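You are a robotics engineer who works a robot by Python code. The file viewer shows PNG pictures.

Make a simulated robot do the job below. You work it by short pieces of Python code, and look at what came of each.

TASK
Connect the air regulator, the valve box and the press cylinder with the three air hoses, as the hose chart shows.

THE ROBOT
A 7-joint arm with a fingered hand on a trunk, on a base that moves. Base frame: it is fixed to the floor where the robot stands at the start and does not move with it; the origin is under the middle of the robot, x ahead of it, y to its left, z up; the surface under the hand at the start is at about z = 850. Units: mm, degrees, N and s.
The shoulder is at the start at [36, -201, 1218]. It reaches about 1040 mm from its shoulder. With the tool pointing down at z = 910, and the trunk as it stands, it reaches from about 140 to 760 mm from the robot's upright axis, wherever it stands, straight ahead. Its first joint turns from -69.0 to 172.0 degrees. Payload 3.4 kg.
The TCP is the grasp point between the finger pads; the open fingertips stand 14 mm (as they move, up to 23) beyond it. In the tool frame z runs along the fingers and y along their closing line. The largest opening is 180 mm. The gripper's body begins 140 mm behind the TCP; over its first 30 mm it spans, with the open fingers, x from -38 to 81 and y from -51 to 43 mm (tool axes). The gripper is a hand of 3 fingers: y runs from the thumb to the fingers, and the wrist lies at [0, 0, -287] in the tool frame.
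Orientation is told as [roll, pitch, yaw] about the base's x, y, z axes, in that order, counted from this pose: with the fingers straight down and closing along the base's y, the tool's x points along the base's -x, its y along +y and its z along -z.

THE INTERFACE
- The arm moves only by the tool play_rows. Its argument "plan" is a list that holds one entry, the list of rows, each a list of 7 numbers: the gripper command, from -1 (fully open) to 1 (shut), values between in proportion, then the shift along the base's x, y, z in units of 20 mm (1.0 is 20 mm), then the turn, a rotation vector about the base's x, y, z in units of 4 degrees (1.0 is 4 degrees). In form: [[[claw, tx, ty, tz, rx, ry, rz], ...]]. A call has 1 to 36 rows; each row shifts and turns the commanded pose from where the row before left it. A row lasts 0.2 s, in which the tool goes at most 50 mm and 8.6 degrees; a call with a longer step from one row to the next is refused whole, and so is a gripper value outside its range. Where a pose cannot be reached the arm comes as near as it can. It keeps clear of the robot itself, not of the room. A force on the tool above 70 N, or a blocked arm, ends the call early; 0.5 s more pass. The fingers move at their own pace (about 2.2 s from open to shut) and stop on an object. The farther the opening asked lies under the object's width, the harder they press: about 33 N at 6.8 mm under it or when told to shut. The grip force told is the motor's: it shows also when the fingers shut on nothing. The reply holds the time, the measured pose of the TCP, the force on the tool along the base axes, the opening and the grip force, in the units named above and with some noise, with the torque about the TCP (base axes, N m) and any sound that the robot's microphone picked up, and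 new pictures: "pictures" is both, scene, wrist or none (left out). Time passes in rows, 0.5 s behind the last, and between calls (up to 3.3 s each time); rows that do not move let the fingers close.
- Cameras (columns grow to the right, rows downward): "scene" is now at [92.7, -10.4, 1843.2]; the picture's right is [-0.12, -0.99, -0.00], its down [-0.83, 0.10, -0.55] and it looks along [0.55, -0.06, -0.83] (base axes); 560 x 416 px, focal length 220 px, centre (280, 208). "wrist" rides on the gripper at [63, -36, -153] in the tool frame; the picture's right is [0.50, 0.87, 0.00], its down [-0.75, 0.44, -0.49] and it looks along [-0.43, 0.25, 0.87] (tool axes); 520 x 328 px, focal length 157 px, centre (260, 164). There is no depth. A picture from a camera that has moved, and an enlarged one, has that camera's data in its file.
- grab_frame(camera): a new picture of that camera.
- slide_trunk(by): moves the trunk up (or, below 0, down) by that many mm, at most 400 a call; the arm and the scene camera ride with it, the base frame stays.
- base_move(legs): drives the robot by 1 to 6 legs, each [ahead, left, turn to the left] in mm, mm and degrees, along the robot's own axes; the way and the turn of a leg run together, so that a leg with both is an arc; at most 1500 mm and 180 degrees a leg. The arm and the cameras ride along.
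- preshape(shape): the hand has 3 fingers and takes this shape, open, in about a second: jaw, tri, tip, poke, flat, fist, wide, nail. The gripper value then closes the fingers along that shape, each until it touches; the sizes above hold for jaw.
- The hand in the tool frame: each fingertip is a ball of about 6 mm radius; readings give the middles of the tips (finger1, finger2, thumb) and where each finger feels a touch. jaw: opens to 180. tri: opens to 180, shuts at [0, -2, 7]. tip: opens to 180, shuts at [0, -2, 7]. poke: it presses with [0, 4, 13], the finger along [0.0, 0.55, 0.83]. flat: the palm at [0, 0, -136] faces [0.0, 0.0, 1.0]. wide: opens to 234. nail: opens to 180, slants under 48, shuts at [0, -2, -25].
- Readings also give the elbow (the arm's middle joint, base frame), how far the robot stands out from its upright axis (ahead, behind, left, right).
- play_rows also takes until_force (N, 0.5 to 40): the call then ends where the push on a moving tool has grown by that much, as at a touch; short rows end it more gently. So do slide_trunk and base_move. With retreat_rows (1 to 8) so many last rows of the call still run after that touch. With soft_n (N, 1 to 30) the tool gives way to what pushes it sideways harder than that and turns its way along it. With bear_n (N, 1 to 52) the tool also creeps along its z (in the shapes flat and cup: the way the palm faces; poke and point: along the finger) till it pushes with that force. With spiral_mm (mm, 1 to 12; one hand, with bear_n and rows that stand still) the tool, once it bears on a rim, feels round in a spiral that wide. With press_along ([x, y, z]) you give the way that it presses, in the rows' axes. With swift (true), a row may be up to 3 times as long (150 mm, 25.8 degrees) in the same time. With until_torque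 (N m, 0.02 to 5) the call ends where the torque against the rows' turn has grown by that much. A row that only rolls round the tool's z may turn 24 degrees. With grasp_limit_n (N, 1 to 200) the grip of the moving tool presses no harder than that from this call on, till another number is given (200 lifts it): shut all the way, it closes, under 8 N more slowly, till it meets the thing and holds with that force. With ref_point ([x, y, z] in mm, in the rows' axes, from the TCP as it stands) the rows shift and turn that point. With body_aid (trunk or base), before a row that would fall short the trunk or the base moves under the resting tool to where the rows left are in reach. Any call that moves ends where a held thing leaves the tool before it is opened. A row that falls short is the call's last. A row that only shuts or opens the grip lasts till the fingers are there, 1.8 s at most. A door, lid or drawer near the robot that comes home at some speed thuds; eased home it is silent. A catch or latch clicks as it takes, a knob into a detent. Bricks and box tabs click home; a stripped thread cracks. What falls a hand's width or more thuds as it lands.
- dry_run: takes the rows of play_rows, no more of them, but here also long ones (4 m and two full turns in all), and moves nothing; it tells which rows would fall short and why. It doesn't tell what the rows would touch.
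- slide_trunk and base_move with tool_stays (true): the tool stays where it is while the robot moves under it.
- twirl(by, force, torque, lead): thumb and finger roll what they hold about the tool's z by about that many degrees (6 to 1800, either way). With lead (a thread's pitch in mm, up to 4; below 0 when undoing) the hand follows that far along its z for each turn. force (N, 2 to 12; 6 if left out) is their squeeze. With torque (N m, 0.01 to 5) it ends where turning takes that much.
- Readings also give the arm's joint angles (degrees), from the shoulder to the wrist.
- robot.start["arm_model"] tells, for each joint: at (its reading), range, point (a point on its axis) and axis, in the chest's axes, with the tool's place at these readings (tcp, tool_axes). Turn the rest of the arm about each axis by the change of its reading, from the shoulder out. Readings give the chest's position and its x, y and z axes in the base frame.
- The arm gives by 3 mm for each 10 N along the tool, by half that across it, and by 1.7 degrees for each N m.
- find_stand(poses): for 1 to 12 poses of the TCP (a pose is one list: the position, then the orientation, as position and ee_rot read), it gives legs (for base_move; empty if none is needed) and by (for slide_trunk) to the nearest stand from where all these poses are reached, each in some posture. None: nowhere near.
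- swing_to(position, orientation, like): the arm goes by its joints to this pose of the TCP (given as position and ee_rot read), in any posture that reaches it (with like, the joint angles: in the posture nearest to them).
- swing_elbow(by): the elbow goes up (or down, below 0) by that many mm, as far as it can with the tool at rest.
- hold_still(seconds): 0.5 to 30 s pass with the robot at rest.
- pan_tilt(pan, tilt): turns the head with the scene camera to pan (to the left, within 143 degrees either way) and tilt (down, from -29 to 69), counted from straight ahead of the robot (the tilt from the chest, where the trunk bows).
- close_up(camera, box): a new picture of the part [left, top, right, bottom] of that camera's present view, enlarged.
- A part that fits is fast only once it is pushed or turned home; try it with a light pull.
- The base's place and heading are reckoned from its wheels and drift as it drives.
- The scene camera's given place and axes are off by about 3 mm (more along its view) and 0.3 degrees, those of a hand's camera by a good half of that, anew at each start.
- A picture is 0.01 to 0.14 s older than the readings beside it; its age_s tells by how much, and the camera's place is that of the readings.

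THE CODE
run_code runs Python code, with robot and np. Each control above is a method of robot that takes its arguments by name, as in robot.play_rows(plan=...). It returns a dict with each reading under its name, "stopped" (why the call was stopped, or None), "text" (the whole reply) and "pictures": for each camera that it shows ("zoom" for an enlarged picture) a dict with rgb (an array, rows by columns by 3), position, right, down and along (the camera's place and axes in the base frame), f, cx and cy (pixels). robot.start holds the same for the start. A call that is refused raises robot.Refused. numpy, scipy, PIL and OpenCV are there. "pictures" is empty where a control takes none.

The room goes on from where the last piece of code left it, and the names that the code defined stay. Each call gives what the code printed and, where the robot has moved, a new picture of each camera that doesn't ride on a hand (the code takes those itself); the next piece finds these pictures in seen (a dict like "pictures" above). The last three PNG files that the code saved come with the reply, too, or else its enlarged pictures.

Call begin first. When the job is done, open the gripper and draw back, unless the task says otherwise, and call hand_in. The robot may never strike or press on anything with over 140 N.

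Request:
begin()

```text
The code runs in /workdir/runs/start0.
time: 0.0
position: [444.2, 166.1, 1230.4]
ee_rot: [0.1, 0.2, 0.0]
wrist_force: [-0.2, 0.4, -0.3]
wrist_torque: [0.04, -0.01, -0.01]
width: 179.7
finger_force: 0.2
shape: jaw
fingertips: [[83.3, 48.1, 7.6], [-82.5, 48.2, 6.6], [0.2, -95.3, 7.1]]
joint angles: [112.4, -1.7, -63.4, 88.1, 110.5, -115.1, 9.1]
elbow: [393.4, -161.1, 1361.6]
trunk travel left (down, up): [-325.0, 217.0]
robot x, y, heading: [-1.6, 0.8, 0.1]
stands out: [535.0, 256.0, 239.0, 270.0]
chest position: [20.7, -1.7, 1218.9]
chest axes: [[0.9985, 0.0001, -0.0554], [0.0, 1.0, 0.0012], [0.0554, -0.0012, 0.9985]]
head pan, tilt: [-6.6, 56.1]
at 0 s; pictures: scene
```

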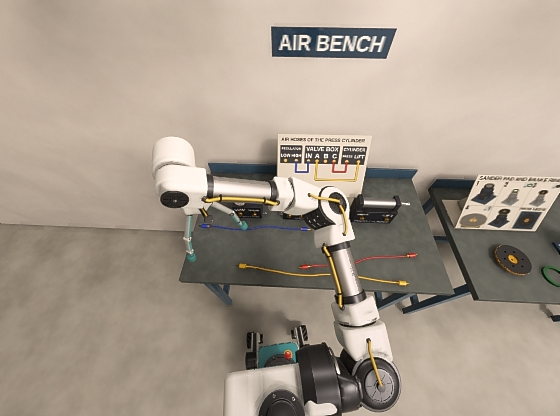

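```python
from PIL import Image
print(robot.start.keys())
print(robot.start['arm_model'])
print(robot.start['text'])
r=robot.close_up(camera='scene',box=[270,125,380,205])
print(r['text'])
Image.fromarray(r['pictures']['zoom']['rgb']).save('a.png')
r=robot.close_up(camera='scene',box=[180,170,440,310])
Image.fromarray(r['pictures']['zoom']['rgb']).save('b.png')
r=robot.grab_frame(camera='wrist')
print(r['pictures'].keys())
Image.fromarray(r['pictures']['wrist']['rgb']).save('c.png')
```

```text
dict_keys(['stopped', 'text', 'time', 'position', 'ee_rot', 'wrist_force', 'wrist_torque', 'width', 'finger_force', 'shape', 'fingertips', 'joint angles', 'elbow', 'trunk travel left (down, up)', 'robot x, y, heading', 'stands out', 'chest position', 'chest axes', 'head pan, tilt', 'pictures', 'arm_model'])
{'at': [112.42, -1.73, -63.37, 88.12, 110.48, -115.15, 9.06], 'range': [[-66.0, 170.0], [-23.0, 147.0], [-147.0, 147.0], [2.0, 144.0], [-164.0, 164.0], [-115.0, 115.0], [-172.0, 172.0]], 'point': [[16.0, -124.5, 0.6], [16.0, -199.5, 0.7], [122.6, -195.9, 45.0], [364.8, -159.0, 161.4], [375.7, -57.3, 220.5], [400.8, 169.2, 324.4], [404.0, 169.1, 269.5]], 'axis': [[-0.0001, -1.0, 0.0012], [0.3844, -0.0012, -0.9232], [0.9228, 0.0305, 0.3842], [-0.3312, -0.4469, 0.831], [-0.1667, 0.8946, 0.4147], [0.9859, 0.1575, 0.0567], [0.0576, -0.0016, -0.9983]], 'slides': [False, False, False, False, False, False, False], 'tcp': [417.4, 168.8, 37.7], 'tool_axes': [[-0.9983, 0.0, -0.0576], [0.0001, 1.0, -0.0015], [0.0576, -0.0016, -0.9983]]}
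time: 0.0
position: [444.2, 166.1, 1230.4]
ee_rot: [0.1, 0.2, 0.0]
wrist_force: [-0.2, 0.4, -0.3]
wrist_torque: [0.04, -0.01, -0.01]
width: 179.7
finger_force: 0.2
shape: jaw
fingertips: [[83.3, 48.1, 7.6], [-82.5, 48.2, 6.6], [0.2, -95.3, 7.1]]
joint angles: [112.4, -1.7, -63.4, 88.1, 110.5, -115.1, 9.1]
elbow: [393.4, -161.1, 1361.6]
trunk travel left (down, up): [-325.0, 217.0]
robot x, y, heading: [-1.6, 0.8, 0.1]
stands out: [535.0, 256.0, 239.0, 270.0]
chest position: [20.7, -1.7, 1218.9]
chest axes: [[0.9985, 0.0001, -0.0554], [0.0, 1.0, 0.0012], [0.0554, -0.0012, 0.9985]]
head pan, tilt: [-6.6, 56.1]
5.09 times; it has an f, cx and cy of its own
dict_keys(['wrist'])
at 0 s; pictures: a.png, b.png, c.png
```

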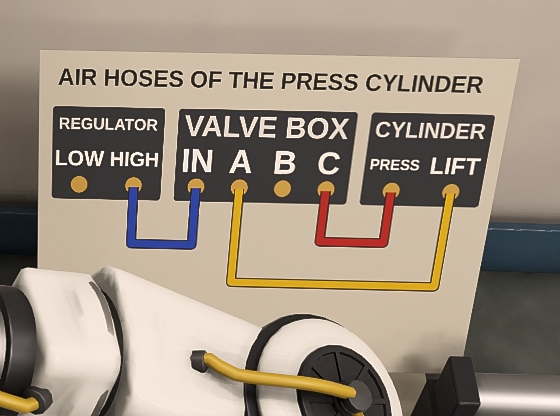

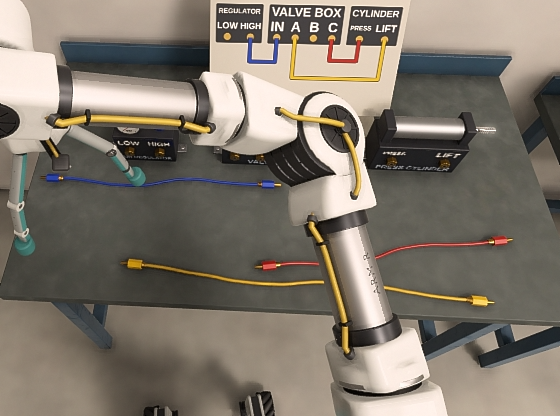

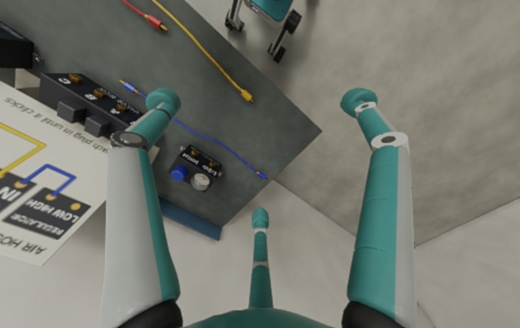

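```python
from scipy.spatial.transform import Rotation as Ro
import cv2
np.set_printoptions(precision=1,suppress=True,linewidth=160)
R0=np.diag([-1.,1,-1])
def rotm(e): return Ro.from_euler('xyz',e,degrees=True).as_matrix()@R0
def eul(R): return Ro.from_matrix(R@R0.T).as_euler('xyz',degrees=True)
def ray(p,u,v):
    d=np.array(p['along'])+np.array(p['right'])*(u-p['cx'])/p['f']+np.array(p['down'])*(v-p['cy'])/p['f']
    return np.array(p['position'],float),d/np.linalg.norm(d)
def onz(p,u,v,z):
    o,d=ray(p,u,v); return o+d*(z-o[2])/d[2]
def proj(p,X):
    d=np.array(X,float)-np.array(p['position']); a=d@np.array(p['along'])
    return np.array([p['cx']+p['f']*(d@np.array(p['right']))/a,p['cy']+p['f']*(d@np.array(p['down']))/a])
def tri(obs):
    A=np.zeros((3,3));b=np.zeros(3)
    for p,u,v in obs:
        o,d=ray(p,u,v);M=np.eye(3)-np.outer(d,d);A+=M;b+=M@o
    X=np.linalg.solve(A,b)
    return X,[np.linalg.norm(np.cross(X-ray(p,u,v)[0],ray(p,u,v)[1])) for p,u,v in obs]
def save(p,name,s=1):
    im=Image.fromarray(p['rgb'])
    if s!=1: im=im.resize((int(im.width*s),int(im.height*s)),Image.LANCZOS)
    im.save(name)
def zoom(cam,box,name=None,s=1):
    p=robot.close_up(camera=cam,box=[float(b) for b in box])['pictures']['zoom']
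    if name: save(p,name,s)
    return p
def grab(cam,name=None,s=1):
    p=robot.grab_frame(camera=cam)['pictures'][cam]
    if name: save(p,name,s)
    return p
s0=robot.start['pictures']['scene']
print({k:v for k,v in s0.items() if k!='rgb'})
w0=zoom('wrist',[0,40,280,220],'a.png',2)
print({k:v for k,v in w0.items() if k!='rgb'})
for n,(u,v) in dict(bl=(203,225),br=(307,229),yl=(242,265),yr=(403,283),rl=(304,266),rr=(412,255),fl=(180,282),fr=(452,294),bl2=(208,165),br2=(416,171)).items():
    print(n,onz(s0,u,v,850))
```

```text
{'position': array([  92.7,  -10.4, 1843.2]), 'right': array([-0.1, -1. , -0. ]), 'down': array([-0.8,  0.1, -0.6]), 'along': array([ 0.6, -0.1, -0.8]), 'f': 220.2, 'cx': 280.0, 'cy': 208.0, 'age_s': 0.031}
{'position': array([ 379.8,  129.2, 1385.1]), 'right': array([-0.5,  0.9,  0. ]), 'down': array([0.8, 0.4, 0.5]), 'along': array([ 0.4,  0.2, -0.9]), 'f': 286.7, 'cx': 473.8, 'cy': 226.0, 'age_s': 0.025}
bl [691.7 320.9 850. ]
br [ 606.7 -207.6  850. ]
yl [456.1 125.2 850. ]
yr [ 292.2 -579.4  850. ]
rl [ 418.4 -158.7  850. ]
rr [ 411.8 -676.8  850. ]
fl [410.3 399.7 850. ]
fr [ 223.6 -769.   850. ]
bl2 [1122.3  323.1  850. ]
br2 [ 923.8 -940.9  850. ]
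at 0 s; pictures: a.png
```

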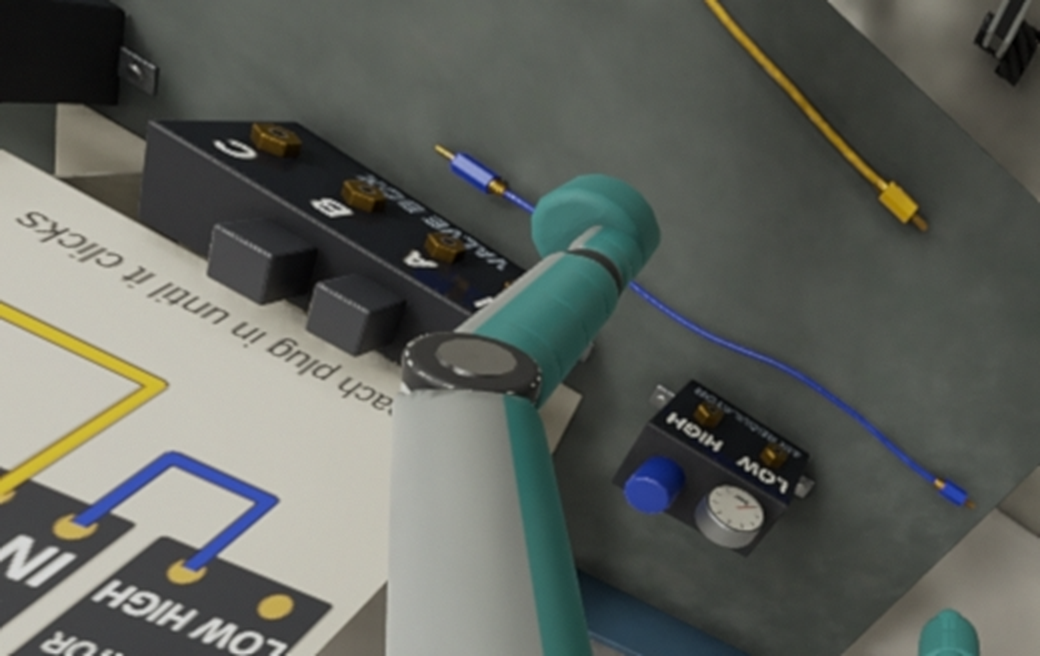

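```python
S={'r':robot.start,'g':-1.0}
def upd(r,show=True):
    if 'position' in r: S['r']=r
    if show:
        print('t',r.get('time'),'stop',r.get('stopped'),'pos',r.get('position'),'rot',r.get('ee_rot'),'F',r.get('wrist_force'),'T',r.get('wrist_torque'),'w',r.get('width'),'ff',r.get('finger_force'),'q',r.get('joint angles'))
        known=['time','position','ee_rot','wrist_force','wrist_torque','width','finger_force','shape','fingertips','joint angles','elbow','trunk travel','robot x','stands out','chest','head pan']
        for l in r['text'].split('\n'):
            if not any(l.startswith(k) for k in known): print('   >>',l)
    return r
def P(): return np.array(S['r']['position'],float)
def RR(): return rotm(S['r']['ee_rot'])
def mkrows(pos=None,R=None,g=None,step=30,rstep=6,n=None,p0=None,Rs=None):
    p0=P() if p0 is None else p0; Rs=RR() if Rs is None else Rs
    d=np.zeros(3) if pos is None else np.array(pos,float)-p0
    rv=np.zeros(3) if R is None else Ro.from_matrix(R@Rs.T).as_rotvec(degrees=True)
    g=S['g'] if g is None else g
    if n is None: n=max(1,int(np.ceil(max(np.linalg.norm(d)/step,np.linalg.norm(rv)/rstep))))
    return [[float(g)]+[float(x) for x in d/n/20]+[float(x) for x in rv/n/4] for i in range(n)]
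def play(rows,show=True,**kw):
    r=None
    for i in range(0,len(rows),36):
        r=robot.play_rows(plan=[rows[i:i+36]],**kw); S['g']=rows[min(i+35,len(rows)-1)][0]
        upd(r,show)
        if r['stopped']: break
    return r
def goto(pos=None,R=None,g=None,step=30,rstep=6,n=None,show=True,**kw):
    return play(mkrows(pos,R,g,step,rstep,n),show,**kw)
def dry(pos=None,R=None):
    print(robot.dry_run(plan=[mkrows(pos,R,n=10)])['text'])
dry([330,-480,1230],rotm([0,0,0]))
dry([300,-560,1150],rotm([0,0,0]))
```

```text
would fall short: row 9, 10 (row 9: joint 1, 6 at its end (1 is at the shoulder); short by 45.0 mm and 0.0 degrees; another posture of the arm reaches the last pose; with body_aid the robot looks for a place from which the rows are in reach)
fingertips at the last pose, as now bent (base frame): [[244.0, -431.0, 1225.0], [410.0, -431.0, 1225.0], [327.0, -575.0, 1225.0]]
would fall short: row 8, 9, 10 (row 8: joint 1, 6 at its end (1 is at the shoulder); short by 32.0 mm and 0.0 degrees; another posture of the arm reaches the last pose; with body_aid the robot looks for a place from which the rows are in reach)
fingertips at the last pose, as now bent (base frame): [[214.0, -511.0, 1145.0], [380.0, -511.0, 1145.0], [297.0, -655.0, 1145.0]]
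at 0 s; pictures: scene
```

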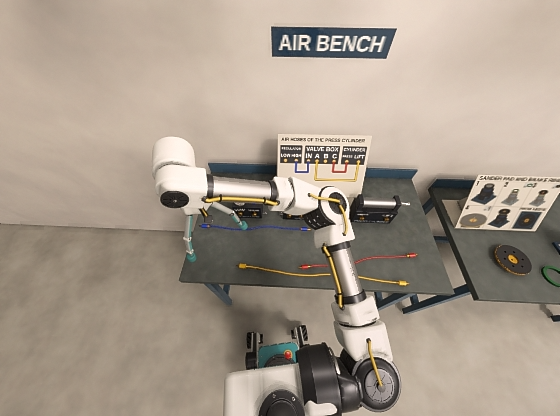

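```python
AM=robot.start['arm_model']
q0=np.array(AM['at']);QR=np.array(AM['range']);PT=np.array(AM['point']);AX=np.array(AM['axis']);AX/=np.linalg.norm(AX,axis=1)[:,None]
TC=np.array(AM['tcp']);TA=np.array(AM['tool_axes']).T
def fk(q,r=None,full=False):
    r=r or S['r']
    R=np.array(r['chest axes']).T.copy();t=np.array(r['chest position'],float)
    pts=[];axs=[]
    for i in range(7):
        pts.append(R@PT[i]+t);axs.append(R@AX[i])
        Ri=Ro.from_rotvec(AX[i]*np.radians(q[i]-q0[i])).as_matrix()
        t=t+R@(PT[i]-Ri@PT[i]);R=R@Ri
    if full: return R@TC+t,R@TA,np.array(pts),np.array(axs)
    return R@TC+t,R@TA
print(fk(q0))
def ik(pos,R,qi,r=None,it=80,marg=2):
    q=np.array(qi,float)
    for k in range(it):
        p,Rc,pts,axs=fk(q,r,True)
        e=np.r_[(pos-p)/300,Ro.from_matrix(R@Rc.T).as_rotvec()]
        if np.linalg.norm(e)<1e-3: return q,True
        J=np.vstack([np.cross(axs,p-pts).T/300,axs.T])
        free=np.ones(7,bool)
        for _ in range(3):
            Jf=J*free
            dq=np.degrees(Jf.T@np.linalg.solve(Jf@Jf.T+1e-3*np.eye(6),e))
            bad=((q<=QR[:,0]+marg+1e-6)&(dq<0))|((q>=QR[:,1]-marg-1e-6)&(dq>0))
            if not (bad&free).any(): break
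            free&=~bad
        m=np.abs(dq).max()
        if m>15: dq*=15/m
        q=np.clip(q+dq,QR[:,0]+marg,QR[:,1]-marg)
    return q,False
rng=np.random.default_rng(0)
def iks(pos,R,n=25,r=None):
    out=[]
    for i in range(n):
        q,ok=ik(np.array(pos,float),R,rng.uniform(QR[:,0],QR[:,1])*0.7,r,it=50)
        if ok: out.append((min((q-QR[:,0]).min(),(QR[:,1]-q).min()),q,fk(q,r,True)[2][3]))
    out.sort(key=lambda a:-a[0]);return out
for pos in ([330,-480,1100],[400,-550,1050],[250,-550,1050]):
  for yaw in (0,90,-90):
    o=iks(pos,rotm([0,0,yaw]),15)
    print(pos,yaw,len(o))
    for a in o[:2]: print('   ',round(a[0]),a[1],a[2])
```

```text
(array([ 439.6,  167.1, 1233.6]), array([[-1.,  0.,  0.],
       [-0.,  1., -0.],
       [-0., -0., -1.]]))
[330, -480, 1100] 0 8
    9 [ 53.2 102.2 -31.2 107.4 -76.2 106.1 101.3] [   4.2 -580.8 1281.3]
    4 [ 162.7   -3.1  136.4  114.8 -160.1  -53.9 -143.3] [ 192.1 -202.6 1572. ]
[330, -480, 1100] 90 8
    14 [ 45.1 106.3 -27.  107.6 -73.3 101.4   9.9] [  -5.2 -574.6 1307.4]
    8 [ 110.9  -15.    82.4  107.8 -110.3  -95.9   85. ] [ 396.9 -132.4 1339.5]
[330, -480, 1100] -90 12
    13 [ 23.9 133.9 -18.5 127.1 128.2 -73.   15.7] [ -27.5 -485.6 1471.7]
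    12 [ 157.5   -6.5  131.2  113.3 -152.2  -57.   -60.7] [ 221.5 -181.6 1557. ]
[400, -550, 1050] 0 8
    8 [  98.8   92.5  -76.9  113.6   97.6 -107.4  -67.8] [  50.2 -587.  1227.1]
    7 [ 84.2  90.8 -63.6  91.1 -89.5 107.7  90.4] [  61.7 -586.4 1229. ]
[400, -550, 1050] 90 11
    17 [ 118.1   -5.6  101.1   92.1 -114.9  -81.4   97.8] [ 388.9 -195.  1376.7]
    17 [ 113.    -6.    95.2   91.8 -109.8  -86.5   95.7] [ 400.5 -192.9 1347.9]
[400, -550, 1050] -90 14
    18 [ 120.4   -5.3  103.7   92.4 -117.4  -79.1  -81.1] [ 382.9 -196.7 1389.6]
    17 [ 32.6  99.2 -17.2 113.5 102.5 -98.3  20.7] [  37.6 -582.6 1278.9]
[250, -550, 1050] 0 11
    13 [ 46.4 131.1 -44.6 130.6 116.3 -76.6 -81.7] [-108.9 -506.  1405.6]
    13 [  82.1  117.6  -61.4  131.2  106.5 -100.7  -73.5] [-110.7 -555.4 1262.5]
[250, -550, 1050] 90 11
    18 [ 72.5 117.9 -60.9 109.8 -77.4  96.9  -5. ] [-103.4 -554.4 1287.3]
    15 [ 40.4 132.5 -52.5 111.  -60.9  73.7 -14.2] [ -94.1 -502.3 1421.9]
[250, -550, 1050] -90 10
    13 [ 76.7 118.9 -58.3 131.2 107.4 -97.7  15.7] [-113.9 -551.4 1279.9]
    10 [ 33.1 137.3 -52.9 111.7 -54.9  67.2 161.3] [ -79.9 -480.9 1457.8]
at 0 s; pictures: none, as the robot has not moved
```

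```python
try:
    r=upd(robot.swing_to(position=[260,-560,1130],orientation=[0,0,-90],like=[35,125,-25,120,115,-85,20]))
except robot.Refused as e: print(e)
```

```text
t 6.3 stop None pos [259.3, -559.5, 1129.8] rot [0.1, 0.1, -89.8] F [-0.6, 0.3, 0.0] T [-0.03, -0.05, -0.02] w 179.7 ff 0.1 q [47.4, 129.3, -32.2, 123.1, 122.6, -90.1, 7.9]
at 6 s; pictures: scene
```

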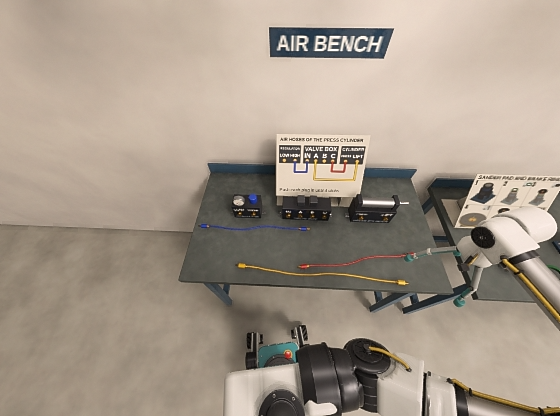

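```python
sA=seen['scene']
zA1=zoom('scene',[190,175,283,244],'a.png',2)
zA2=zoom('scene',[265,175,358,244],'b.png',2)
zA3=zoom('scene',[335,175,428,244],'c.png',2)
print(S['r']['text'])
```

```text
time: 6.3
position: [259.3, -559.5, 1129.8]
ee_rot: [0.1, 0.1, -89.8]
wrist_force: [-0.6, 0.3, 0.0]
wrist_torque: [-0.03, -0.05, -0.02]
width: 179.7
finger_force: 0.1
shape: jaw
fingertips: [[83.3, 48.1, 7.6], [-82.5, 48.2, 6.6], [0.2, -95.3, 7.1]]
joint angles: [47.4, 129.3, -32.2, 123.1, 122.6, -90.1, 7.9]
elbow: [-108.0, -507.4, 1402.7]
trunk travel left (down, up): [-325.0, 217.0]
robot x, y, heading: [-1.6, 0.8, 0.1]
stands out: [317.0, 257.0, 239.0, 652.0]
chest position: [16.4, -6.8, 1219.7]
chest axes: [[0.9986, 0.0003, -0.0522], [0.0, 1.0, 0.0058], [0.0522, -0.0058, 0.9986]]
head pan, tilt: [-6.6, 56.1]
at 6 s; pictures: a.png, b.png, c.png
```

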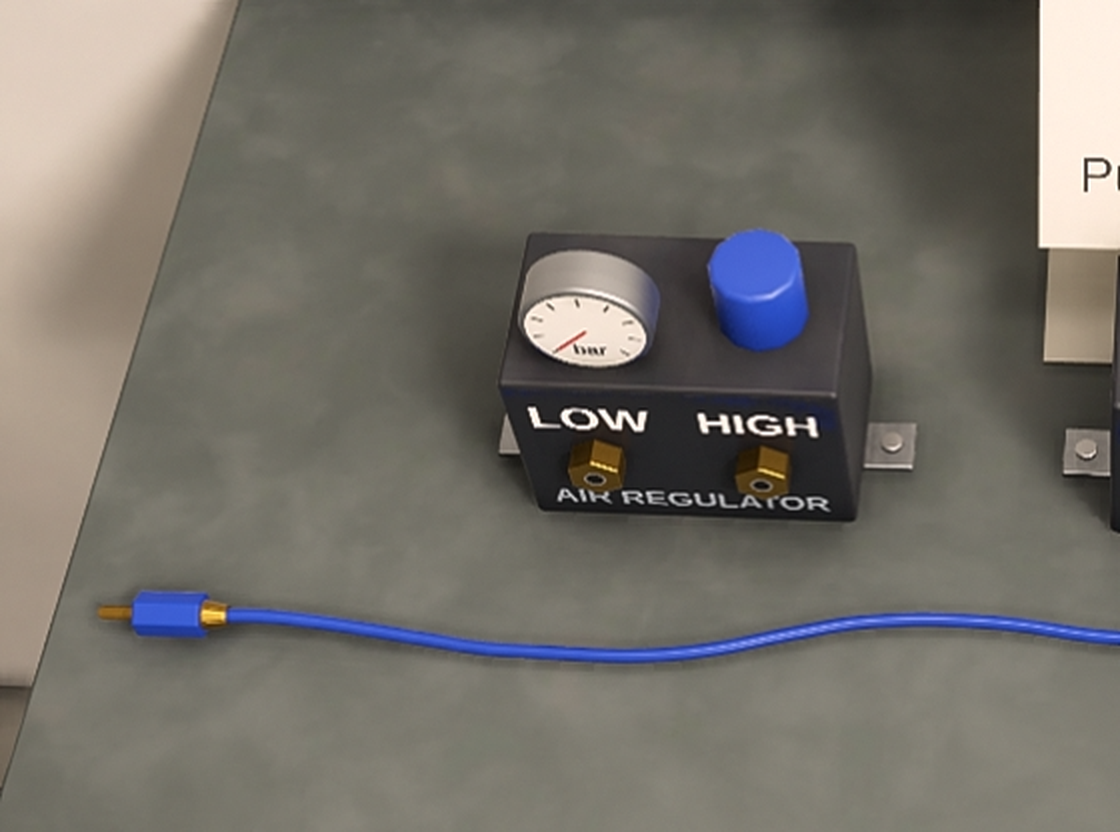

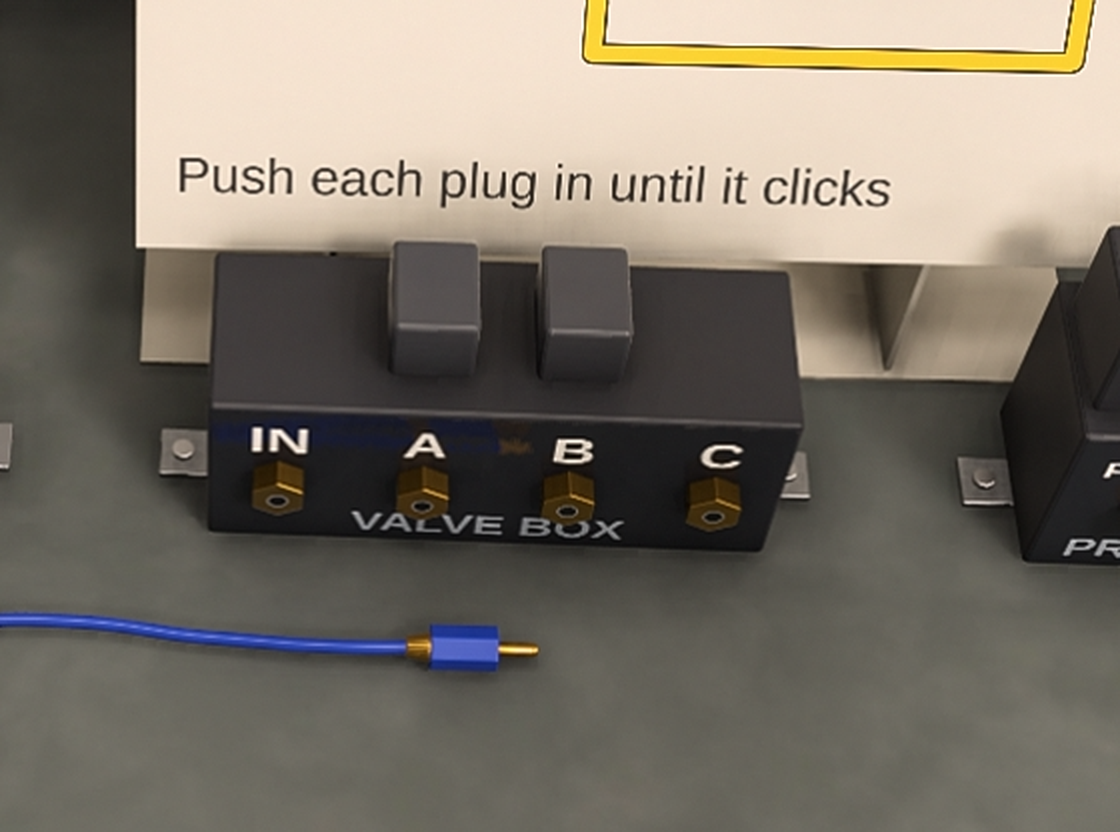

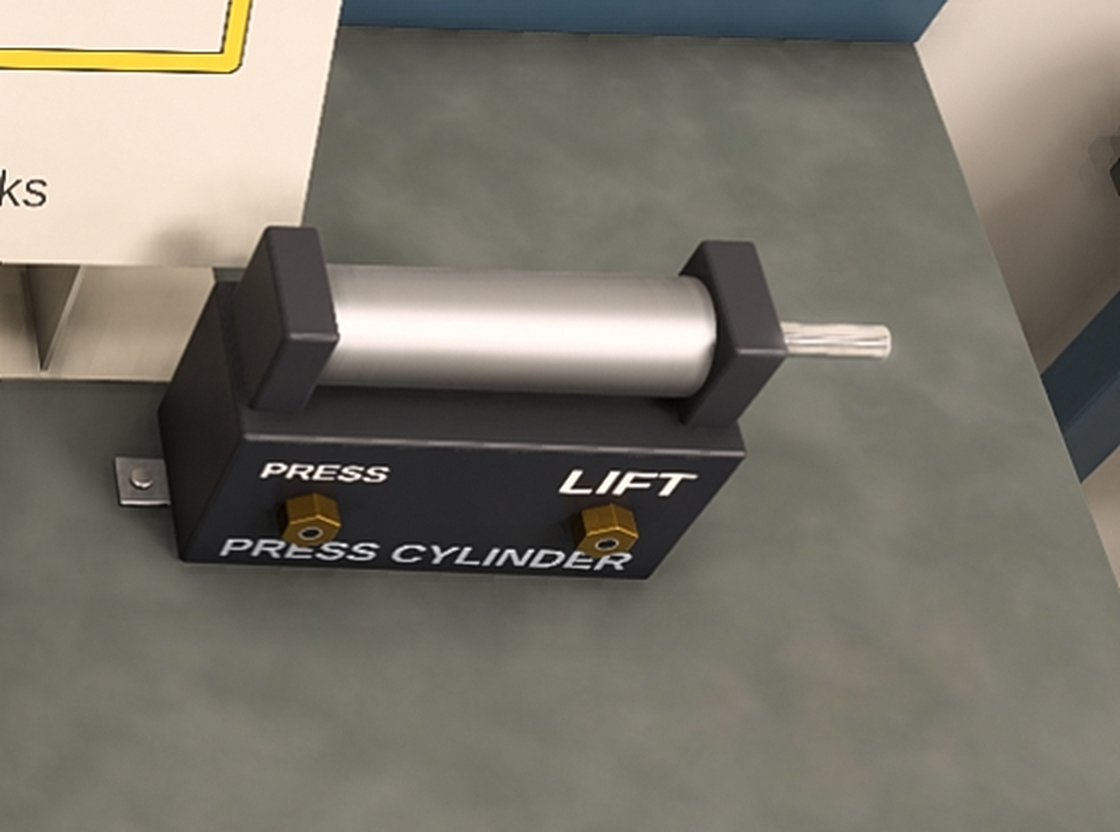

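```python
zA4=zoom('scene',[225,235,318,304],'a.png',2)
zA5=zoom('scene',[345,235,438,304],'b.png',2)
def z2(p,u,v,z): return onz(p,u/2,v/2,z)
for n,p,u,v in [('regL',zA1,540,510),('regR',zA1,855,521),('vL',zA2,209,530),('vR',zA2,762,551),('cL',zA3,181,561),('cR',zA3,648,579)]:
    print(n,z2(p,u,v,850))
for n,p,u,v in [('b1 tip',zA1,98,612),('b1 front',zA1,135,613),('b1 back',zA1,204,614),('b1 ferr',zA1,228,615),('b2 tip',zA2,538,650),('b2 front',zA2,498,648),('b2 back',zA2,431,647),('b2 ferr',zA2,407,647),('b2 e1',zA2,465,626),('b2 e2',zA2,465,669)]:
    print(n,z2(p,u,v,860))
```

```text
regL [718.8 154.2 850. ]
regR [696.7  17.1 850. ]
vL [678.8 -94.2 850. ]
vR [ 639.9 -331.   850. ]
cL [ 621.6 -442.2  850. ]
cR [ 589.1 -638.5  850. ]
b1 tip [683.6 339.1 860. ]
b1 front [681.3 323.5 860. ]
b1 back [677.3 294.3 860. ]
b1 ferr [675.6 284.1 860. ]
b2 tip [ 598.3 -223.4  860. ]
b2 front [ 601.2 -206.9  860. ]
b2 back [ 605. -179.  860.]
b2 ferr [ 606.2 -169.   860. ]
b2 e1 [ 613.2 -195.   860. ]
b2 e2 [ 593.1 -191.4  860. ]
at 6 s; pictures: a.png, b.png
```

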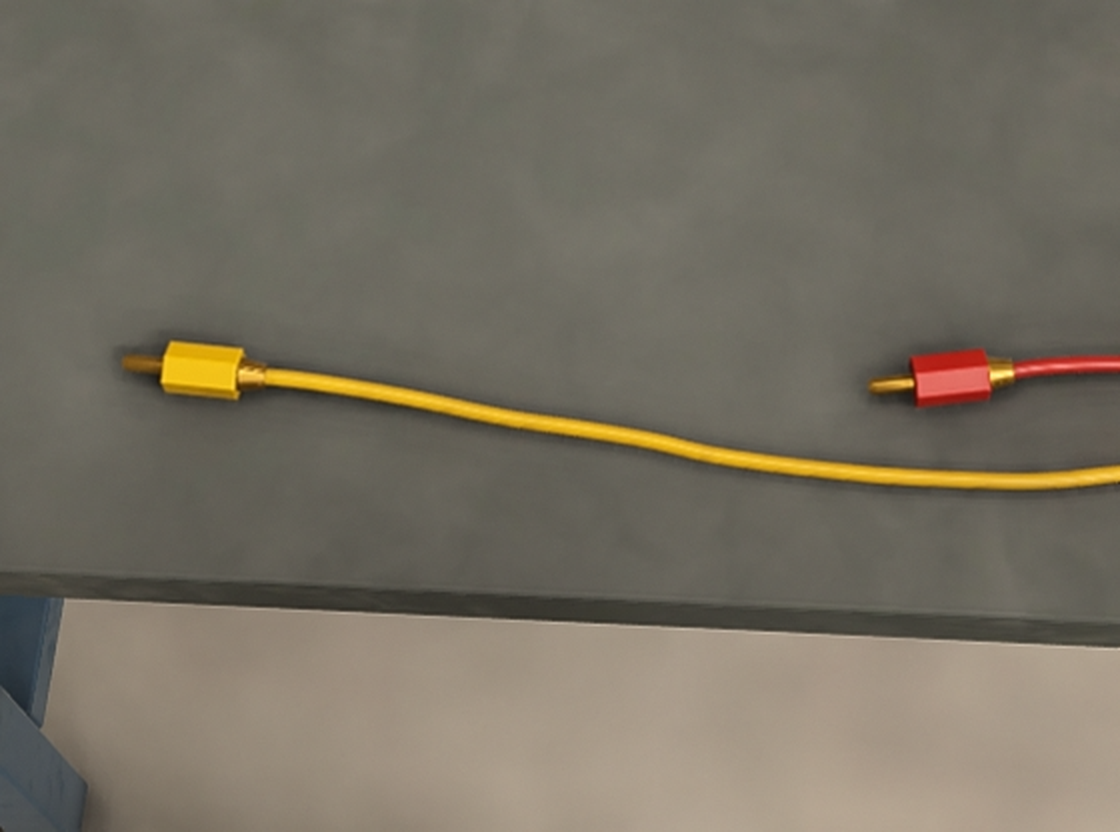

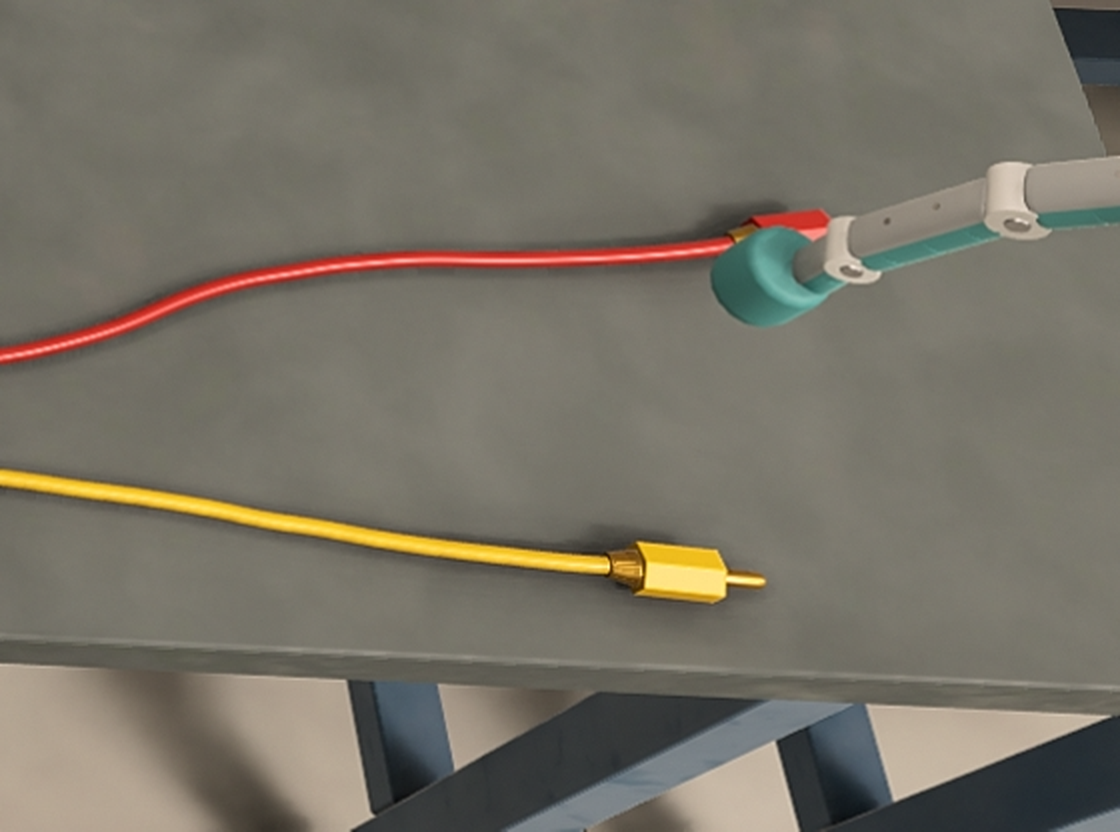

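```python
def grip(g,n=1,show=True,**kw):
    return play([[float(g),0,0,0,0,0,0]]*n,show,**kw)
for g in (0.3,0.5,0.6,0.7,0.78):
    r=grip(g,2,False); print(g,r['width'],r['fingertips'])
w=grab('wrist','a.png',2)
s=grab('scene'); c=proj(s,P()+[0,0,60]); print(c)
zoom('scene',[c[0]-70,c[1]-52,c[0]+70,c[1]+52],'b.png',2)
```

```text
0.3 61.9 [[31.7, 18.5, 7.1], [-32.1, 19.0, 6.4], [-0.1, -38.5, 6.7]]
0.5 43.3 [[24.9, 14.9, 7.6], [-24.7, 13.5, 7.1], [-0.7, -29.2, 7.2]]
0.6 34.6 [[18.6, 10.5, 6.3], [-19.0, 10.3, 7.1], [0.7, -23.3, 7.1]]
0.7 27.1 [[16.3, 10.3, 6.6], [-16.9, 10.2, 6.9], [-0.2, -19.4, 6.7]]
0.78 21.0 [[14.2, 7.3, 7.0], [-13.9, 8.4, 6.9], [0.3, -16.0, 7.0]]
[450.9 263.3]
at 13 s; pictures: scene, a.png, b.png
```

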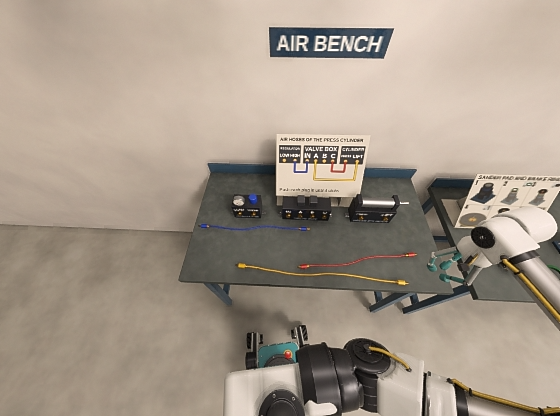

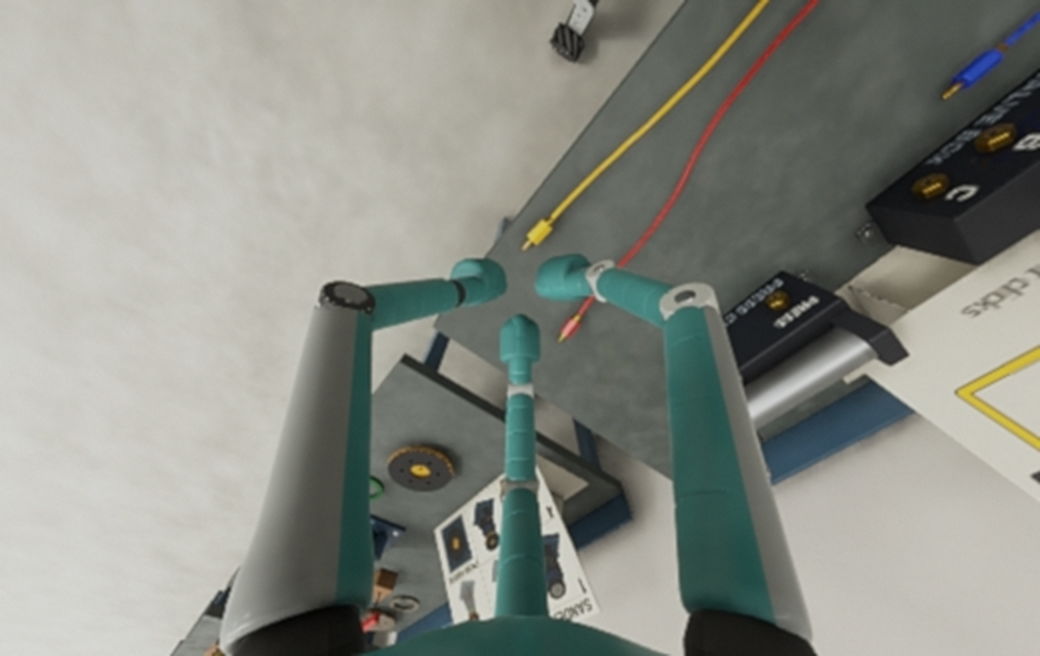

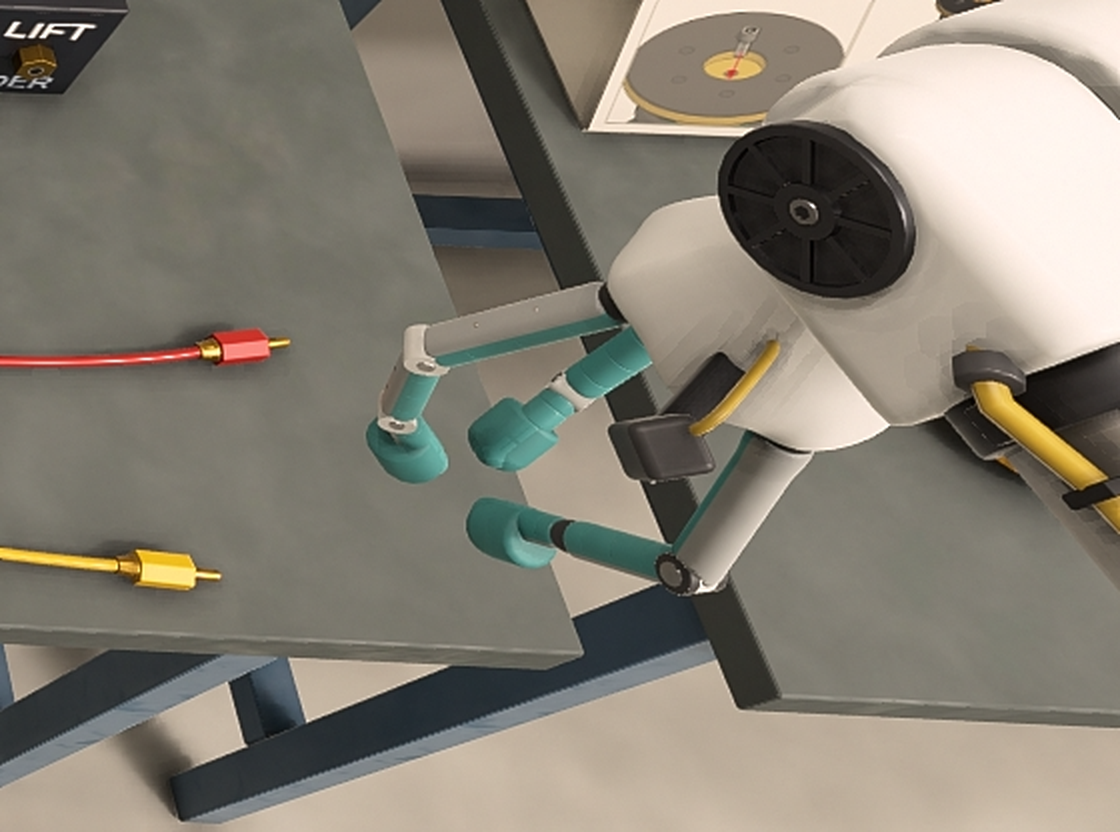

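```python
ims=[]
for sh in ('tip','tri','nail'):
    r=upd(robot.preshape(shape=sh),False); S['g']=-1
    print(sh,r['width'],r['fingertips'])
    for g in (0.0,0.4,0.6,0.78,0.9):
        r=grip(g,2,False); print('  ',g,r['width'],r['fingertips'])
        if g==0.78:
            a=zoom('wrist',[190,100,330,220])['rgb']; b=zoom('scene',[415,235,475,295])['rgb']
            h=360
            ims.append(np.hstack([cv2.resize(a,(int(a.shape[1]*h/a.shape[0]),h)),cv2.resize(b,(int(b.shape[1]*h/b.shape[0]),h))]))
Image.fromarray(np.vstack(ims)).save('a.png')
```

```text
tip 180.1 [[82.7, 48.1, 6.2], [-83.5, 47.8, 7.7], [-0.1, -96.1, 8.2]]
   0.0 88.9 [[44.1, 24.9, 7.2], [-43.8, 24.9, 7.0], [0.5, -50.8, 6.5]]
   0.4 54.3 [[28.4, 15.7, 6.4], [-28.5, 16.4, 6.6], [0.1, -32.6, 7.0]]
   0.6 35.6 [[20.8, 11.8, 6.5], [-20.6, 12.0, 7.1], [-0.2, -24.4, 7.3]]
   0.78 17.5 [[13.5, 7.6, 7.6], [-13.1, 7.6, 7.4], [-0.1, -15.7, 7.2]]
   0.9 7.5 [[9.0, 4.4, 7.0], [-8.6, 4.9, 6.7], [0.5, -10.3, 8.0]]
tri 179.1 [[83.5, 46.9, 7.8], [-83.3, 46.5, 8.2], [0.1, -95.4, 6.8]]
   0.0 89.0 [[44.3, 24.5, 7.1], [-43.5, 25.8, 7.7], [0.1, -51.3, 7.0]]
   0.4 54.5 [[29.4, 17.2, 7.8], [-29.8, 17.9, 7.3], [0.1, -33.1, 6.6]]
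   0.6 34.9 [[20.5, 12.1, 7.0], [-19.8, 12.1, 7.0], [0.2, -24.6, 6.8]]
   0.78 14.9 [[5.8, 3.4, 5.3], [-6.1, 3.2, 4.3], [0.0, -9.1, 5.3]]
   0.9 8.3 [[9.1, 5.1, 8.0], [-8.7, 4.8, 8.1], [-0.3, -11.3, 7.2]]
nail 179.7 [[82.4, 47.7, 7.3], [-83.0, 48.5, 7.9], [0.1, -96.2, 7.2]]
   0.0 88.8 [[44.4, 25.3, 7.3], [-43.0, 25.3, 6.9], [0.1, -50.7, 7.6]]
   0.4 54.1 [[28.5, 17.0, -15.7], [-29.5, 15.9, -16.2], [-0.2, -34.0, -16.8]]
   0.6 35.6 [[21.2, 12.1, -25.4], [-20.6, 12.6, -25.0], [0.2, -24.3, -24.9]]
   0.78 19.1 [[13.2, 8.1, -25.0], [-13.6, 7.9, -25.4], [0.7, -16.0, -25.1]]
   0.9 8.6 [[9.0, 4.8, -25.2], [-9.2, 5.4, -25.1], [-0.7, -11.4, -24.9]]
at 37 s; pictures: scene, a.png
```

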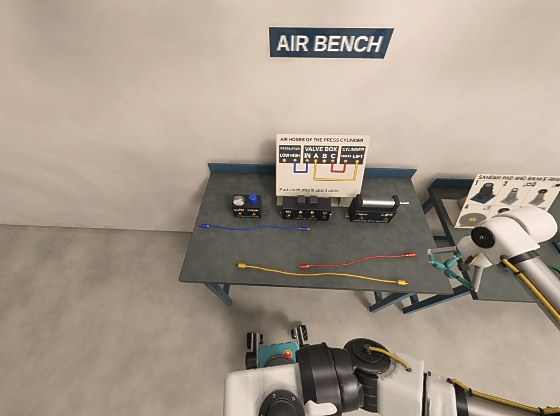

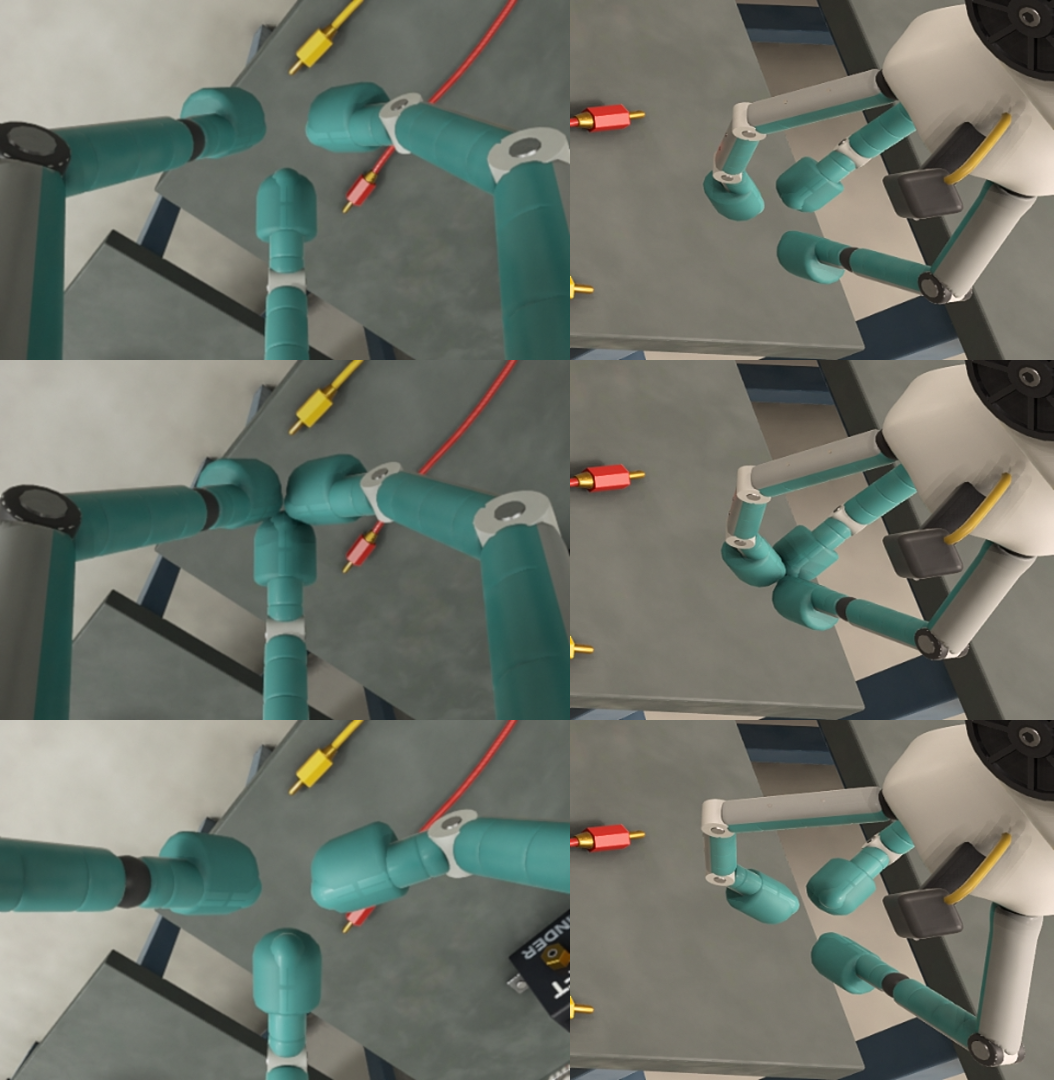

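```python
r=upd(robot.preshape(shape='jaw'),False); S['g']=-1
r=grip(0.72,3)
zoom('wrist',[217,115,304,197],'a.png',2)
def Rz(a): return Ro.from_euler('z',a,degrees=True).as_matrix()
def Rax(yaw,al,roll=0):
    # tool z along heading yaw, pitched down by al; roll 0: thumb on top; roll -120: finger1 on top
    z=np.array([np.cos(np.radians(al)),0,-np.sin(np.radians(al))]);x=np.array([0,-1.,0]);y=np.cross(z,x)
    return Rz(yaw)@np.c_[x,y,z]@Rz(roll)
for roll in (0,120,-120):
    R=Rax(0,0,roll); print(roll,'cam',R@np.array([63,-36,-153]),'f1',R@np.array([83,48,7]))
BY=-9.3
for nm,pos,yaw,al in [('HIGH',[680,55,905],BY,6),('IN',[650,-122,905],BY,6),('C',[620,-305,905],BY,6),('LIFT',[570,-610,905],BY,6),('redL',[418,-160,865],95,35),('redR',[412,-680,865],-90,35),('yelL',[456,125,865],75,35),('yelR',[292,-580,865],-105,35),('blueR',[603,-193,865],-98,35)]:
    for roll in (0,120):
        o=iks(pos,Rax(yaw,al,roll),14)
        print(nm,roll,len(o))
        for a in o[:2]: print('   ',round(a[0]),a[1],a[2])
```

```text
t 40.9 stop None pos [259.5, -559.5, 1129.8] rot [0.1, 0.1, -89.8] F [0.1, 1.0, 0.4] T [0.0, 0.01, -0.01] w 24.2 ff 0.0 q [47.4, 129.3, -32.2, 123.1, 122.6, -90.1, 7.9]
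   >> mean force: [0.05, 0.0, -0.09]
   >> joints allow a turn about the tool's z of: [180.0, -190.0]
0 cam [-153.  -63.   36.] f1 [  7. -83. -48.]
120 cam [-153.     0.3  -72.6] f1 [  7.   83.1 -47.9]
-120 cam [-153.    62.7   36.6] f1 [ 7.  -0.1 95.9]
HIGH 0 7
    31 [ 37.    7.8 -74.9  85.4 -49.4 -79.8 -89.7] [ 255.9 -226.2  904. ]
    28 [ 46.1  10.4 -86.9  86.7 -40.2 -86.8 -82.7] [ 297.  -243.3  939.4]
HIGH 120 10
    27 [ 28.7   3.6 -63.5  84.3 -58.1 -71.9  24.4] [ 213.7 -200.   877.4]
    20 [  60.    11.1 -104.8   89.1  -25.8  -95.    49.4] [ 350.3 -249.3 1003.2]
IN 0 10
    39 [   8.9   16.1  -40.2  104.9  -59.6  -53.9 -105.6] [  96.7 -291.6  847.2]
    38 [ 19.6  27.1 -55.9 105.5 -53.6 -66.1 -95.2] [ 152.2 -356.7  883.4]
IN 120 8
    38 [  8.3  15.3 -39.2 104.8 -60.  -53.   13.7] [  93.4 -286.6  845.6]
    17 [ -1.4  -5.7 -20.4 104.3 -65.3 -33.2  -3.4] [  34.2 -155.3  835.6]
C 0 13
    31 [ -0.5  44.3 -31.1 113.1 -52.3 -47.1 -88.1] [  43.2 -462.1  929.2]
    31 [  2.1  47.9 -35.6 113.1 -52.1 -50.  -84.4] [  55.4 -478.3  945.1]
C 120 10
    29 [ -8.1  13.8  -8.1 114.5 -41.4 -28.2  -7.9] [  -7.4 -291.7  843.9]
    29 [ -8.    8.5  -5.4 115.4 -36.1 -26.5 -17.9] [  -7.8 -258.6  837.9]
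LIFT 0 10
    51 [-14.5  31.3  29.5  90.3 -74.2  16.3 -71.6] [ -36.3 -418.3  903. ]
    36 [   2.3   12.6   50.1   90.1 -101.    42.8  -69.4] [  50.  -312.5  847.5]
LIFT 120 10
    54 [  3.5  91.5 -51.6  90.2 -76.9 -45.4 112.8] [  52.6 -591.7 1201.8]
    52 [-13.8  30.4  30.5  90.2 -76.3  17.6  49.4] [ -33.6 -413.4  899.2]
redL 0 13
    39 [  76.3   74.4 -107.9  102.7  -35.3   51.2 -104.8] [ 157.  -568.7 1169.4]
    39 [ 14.8  57.8 -23.2  98.6 -68.   76.3 -84.1] [ 106.1 -524.5 1012.2]
redL 120 13
    44 [ 25.1  66.9 -42.2  99.6 -57.7  66.3  30.5] [ 119.3 -551.3 1067.9]
    44 [ 31.8  69.8 -52.  100.1 -53.5  62.8  28. ] [ 125.8 -558.2 1089.3]
redR 0 13
    16 [  76.6   82.  -109.6  114.9   30.5  -98.6  -42.8] [ 110.  -583.1 1182.9]
    13 [  31.9   -9.7   46.2   98.9  -62.9  -66.8 -140.8] [ 238.4 -163.   894.5]
redR 120 14
    29 [ 17.5   6.5  26.2 100.6 -48.  -85.3  -7.1] [ 156.6 -262.   857. ]
    26 [ 14.6  11.1  21.7 101.2 -43.8 -89.4  -3. ] [ 138.2 -290.6  856.6]
yelL 0 6
    33 [  87.1   39.  -112.5  110.7 -106.    12.7    1.9] [ 347.4 -425.5 1173.6]
    33 [  87.6   38.8 -113.1  110.7 -106.3   12.4    2.5] [ 348.4 -424.5 1176.1]
yelL 120 10
    33 [  42.4   38.7  -59.8  110.9 -108.8   44.9   97.6] [ 247.4 -424.1  982.6]
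    33 [  31.    32.5  -45.3  111.1 -112.6   55.3   91.9] [ 211.5 -392.6  931.3]
yelR 0 10
    9 [  9.2  -9.   36.7 135.  120.3  94.6  38. ] [ 100.5 -163.5  840.7]
    8 [  3.2   2.7  29.9 134.5 126.4 106.6  44.9] [  63.  -238.6  834.8]
yelR 120 10
    9 [ -55.2  109.9   12.4  134.6   54.5 -105.1  114.5] [ 165.6 -566.2 1263. ]
    7 [   3.6    5.7   15.2  116.7  -53.5 -107.9    6.9] [  69.  -251.4  836.6]
blueR 0 5
    6 [  94.5    2.4 -127.5   72.3   90.  -108.6  -15. ] [ 418.5 -196.9 1210.3]
    3 [  91.8    4.3 -122.5   72.4   85.2 -112.2  -15.1] [ 417.9 -208.3 1193.9]
blueR 120 4
    10 [  99.4   -2.2 -137.4   72.1   99.2 -101.4  104.4] [ 416.4 -169.7 1238.8]
    3 [  90.2    2.6 -117.3   48.  -107.   112.2  -99.4] [ 417.2 -195.  1186.4]
at 41 s; pictures: scene, a.png
```

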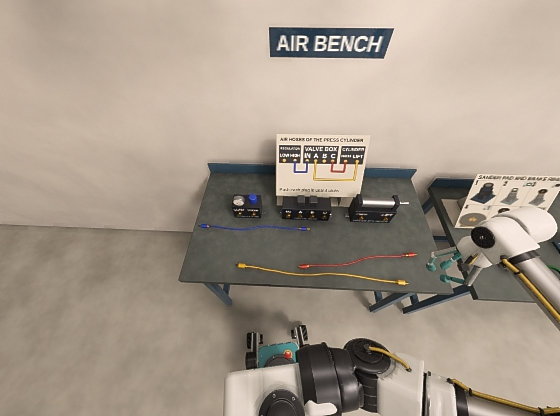

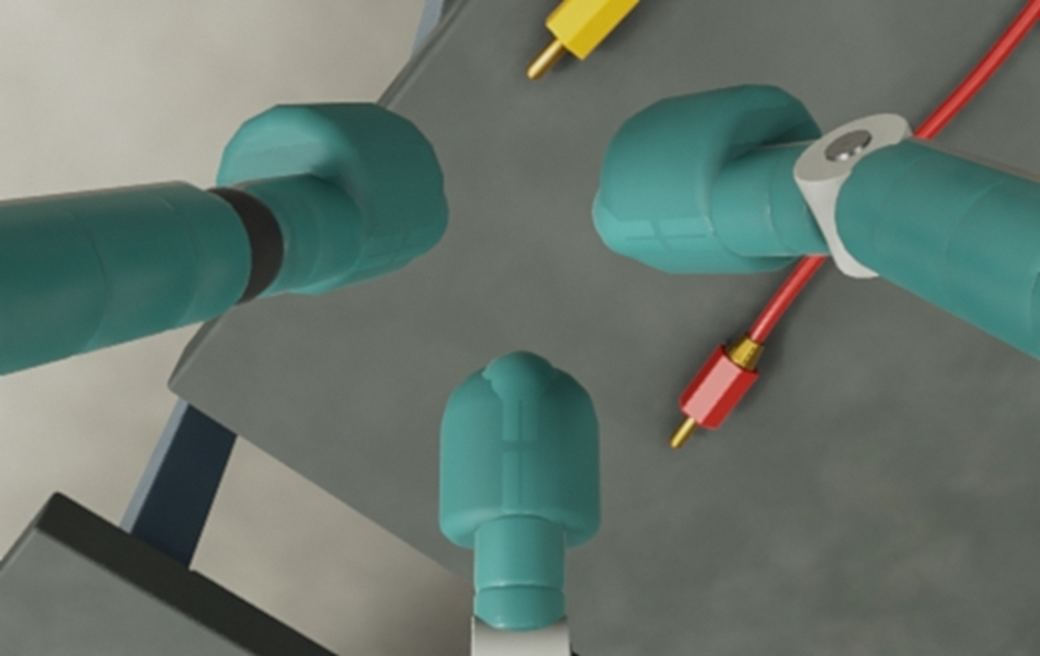

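```python
def Q(): return np.array(S['r']['joint angles'],float)
R=Rax(85,0,-55)
print(R@np.array([0,-1,0]))
o=iks([400,60,1330],R,20)
for a in o[:6]: print('   ',round(a[0]),a[1],a[2])
print(eul(R))
```

```text
[-0.8  0.1  0.6]
    23 [ 49.4  15.3  -5.9 121.4 -84.8  76.2 -67.9] [ 324.6 -303.7  985.3]
    22 [ 53.9  35.5 -21.7 121.9 -72.   54.3 -73.2] [ 300.2 -419.5 1039.3]
    22 [ 56.6  41.4 -27.8 122.3 -67.   47.8 -76.4] [ 290.3 -448.9 1063.8]
    21 [ 58.2  43.9 -30.8 122.5 -64.4  44.9 -78.3] [ 285.5 -460.8 1075.7]
    21 [ 59.2  45.5 -32.8 122.7 -62.7  43.2 -79.5] [ 282.6 -468.  1083.5]
    18 [ 150.5   56.5 -126.9  125.8 -140.6  -27.3   26. ] [ 173.7 -514.  1404.4]
[-90.  55. 175.]
at 41 s; pictures: none, as the robot has not moved
```

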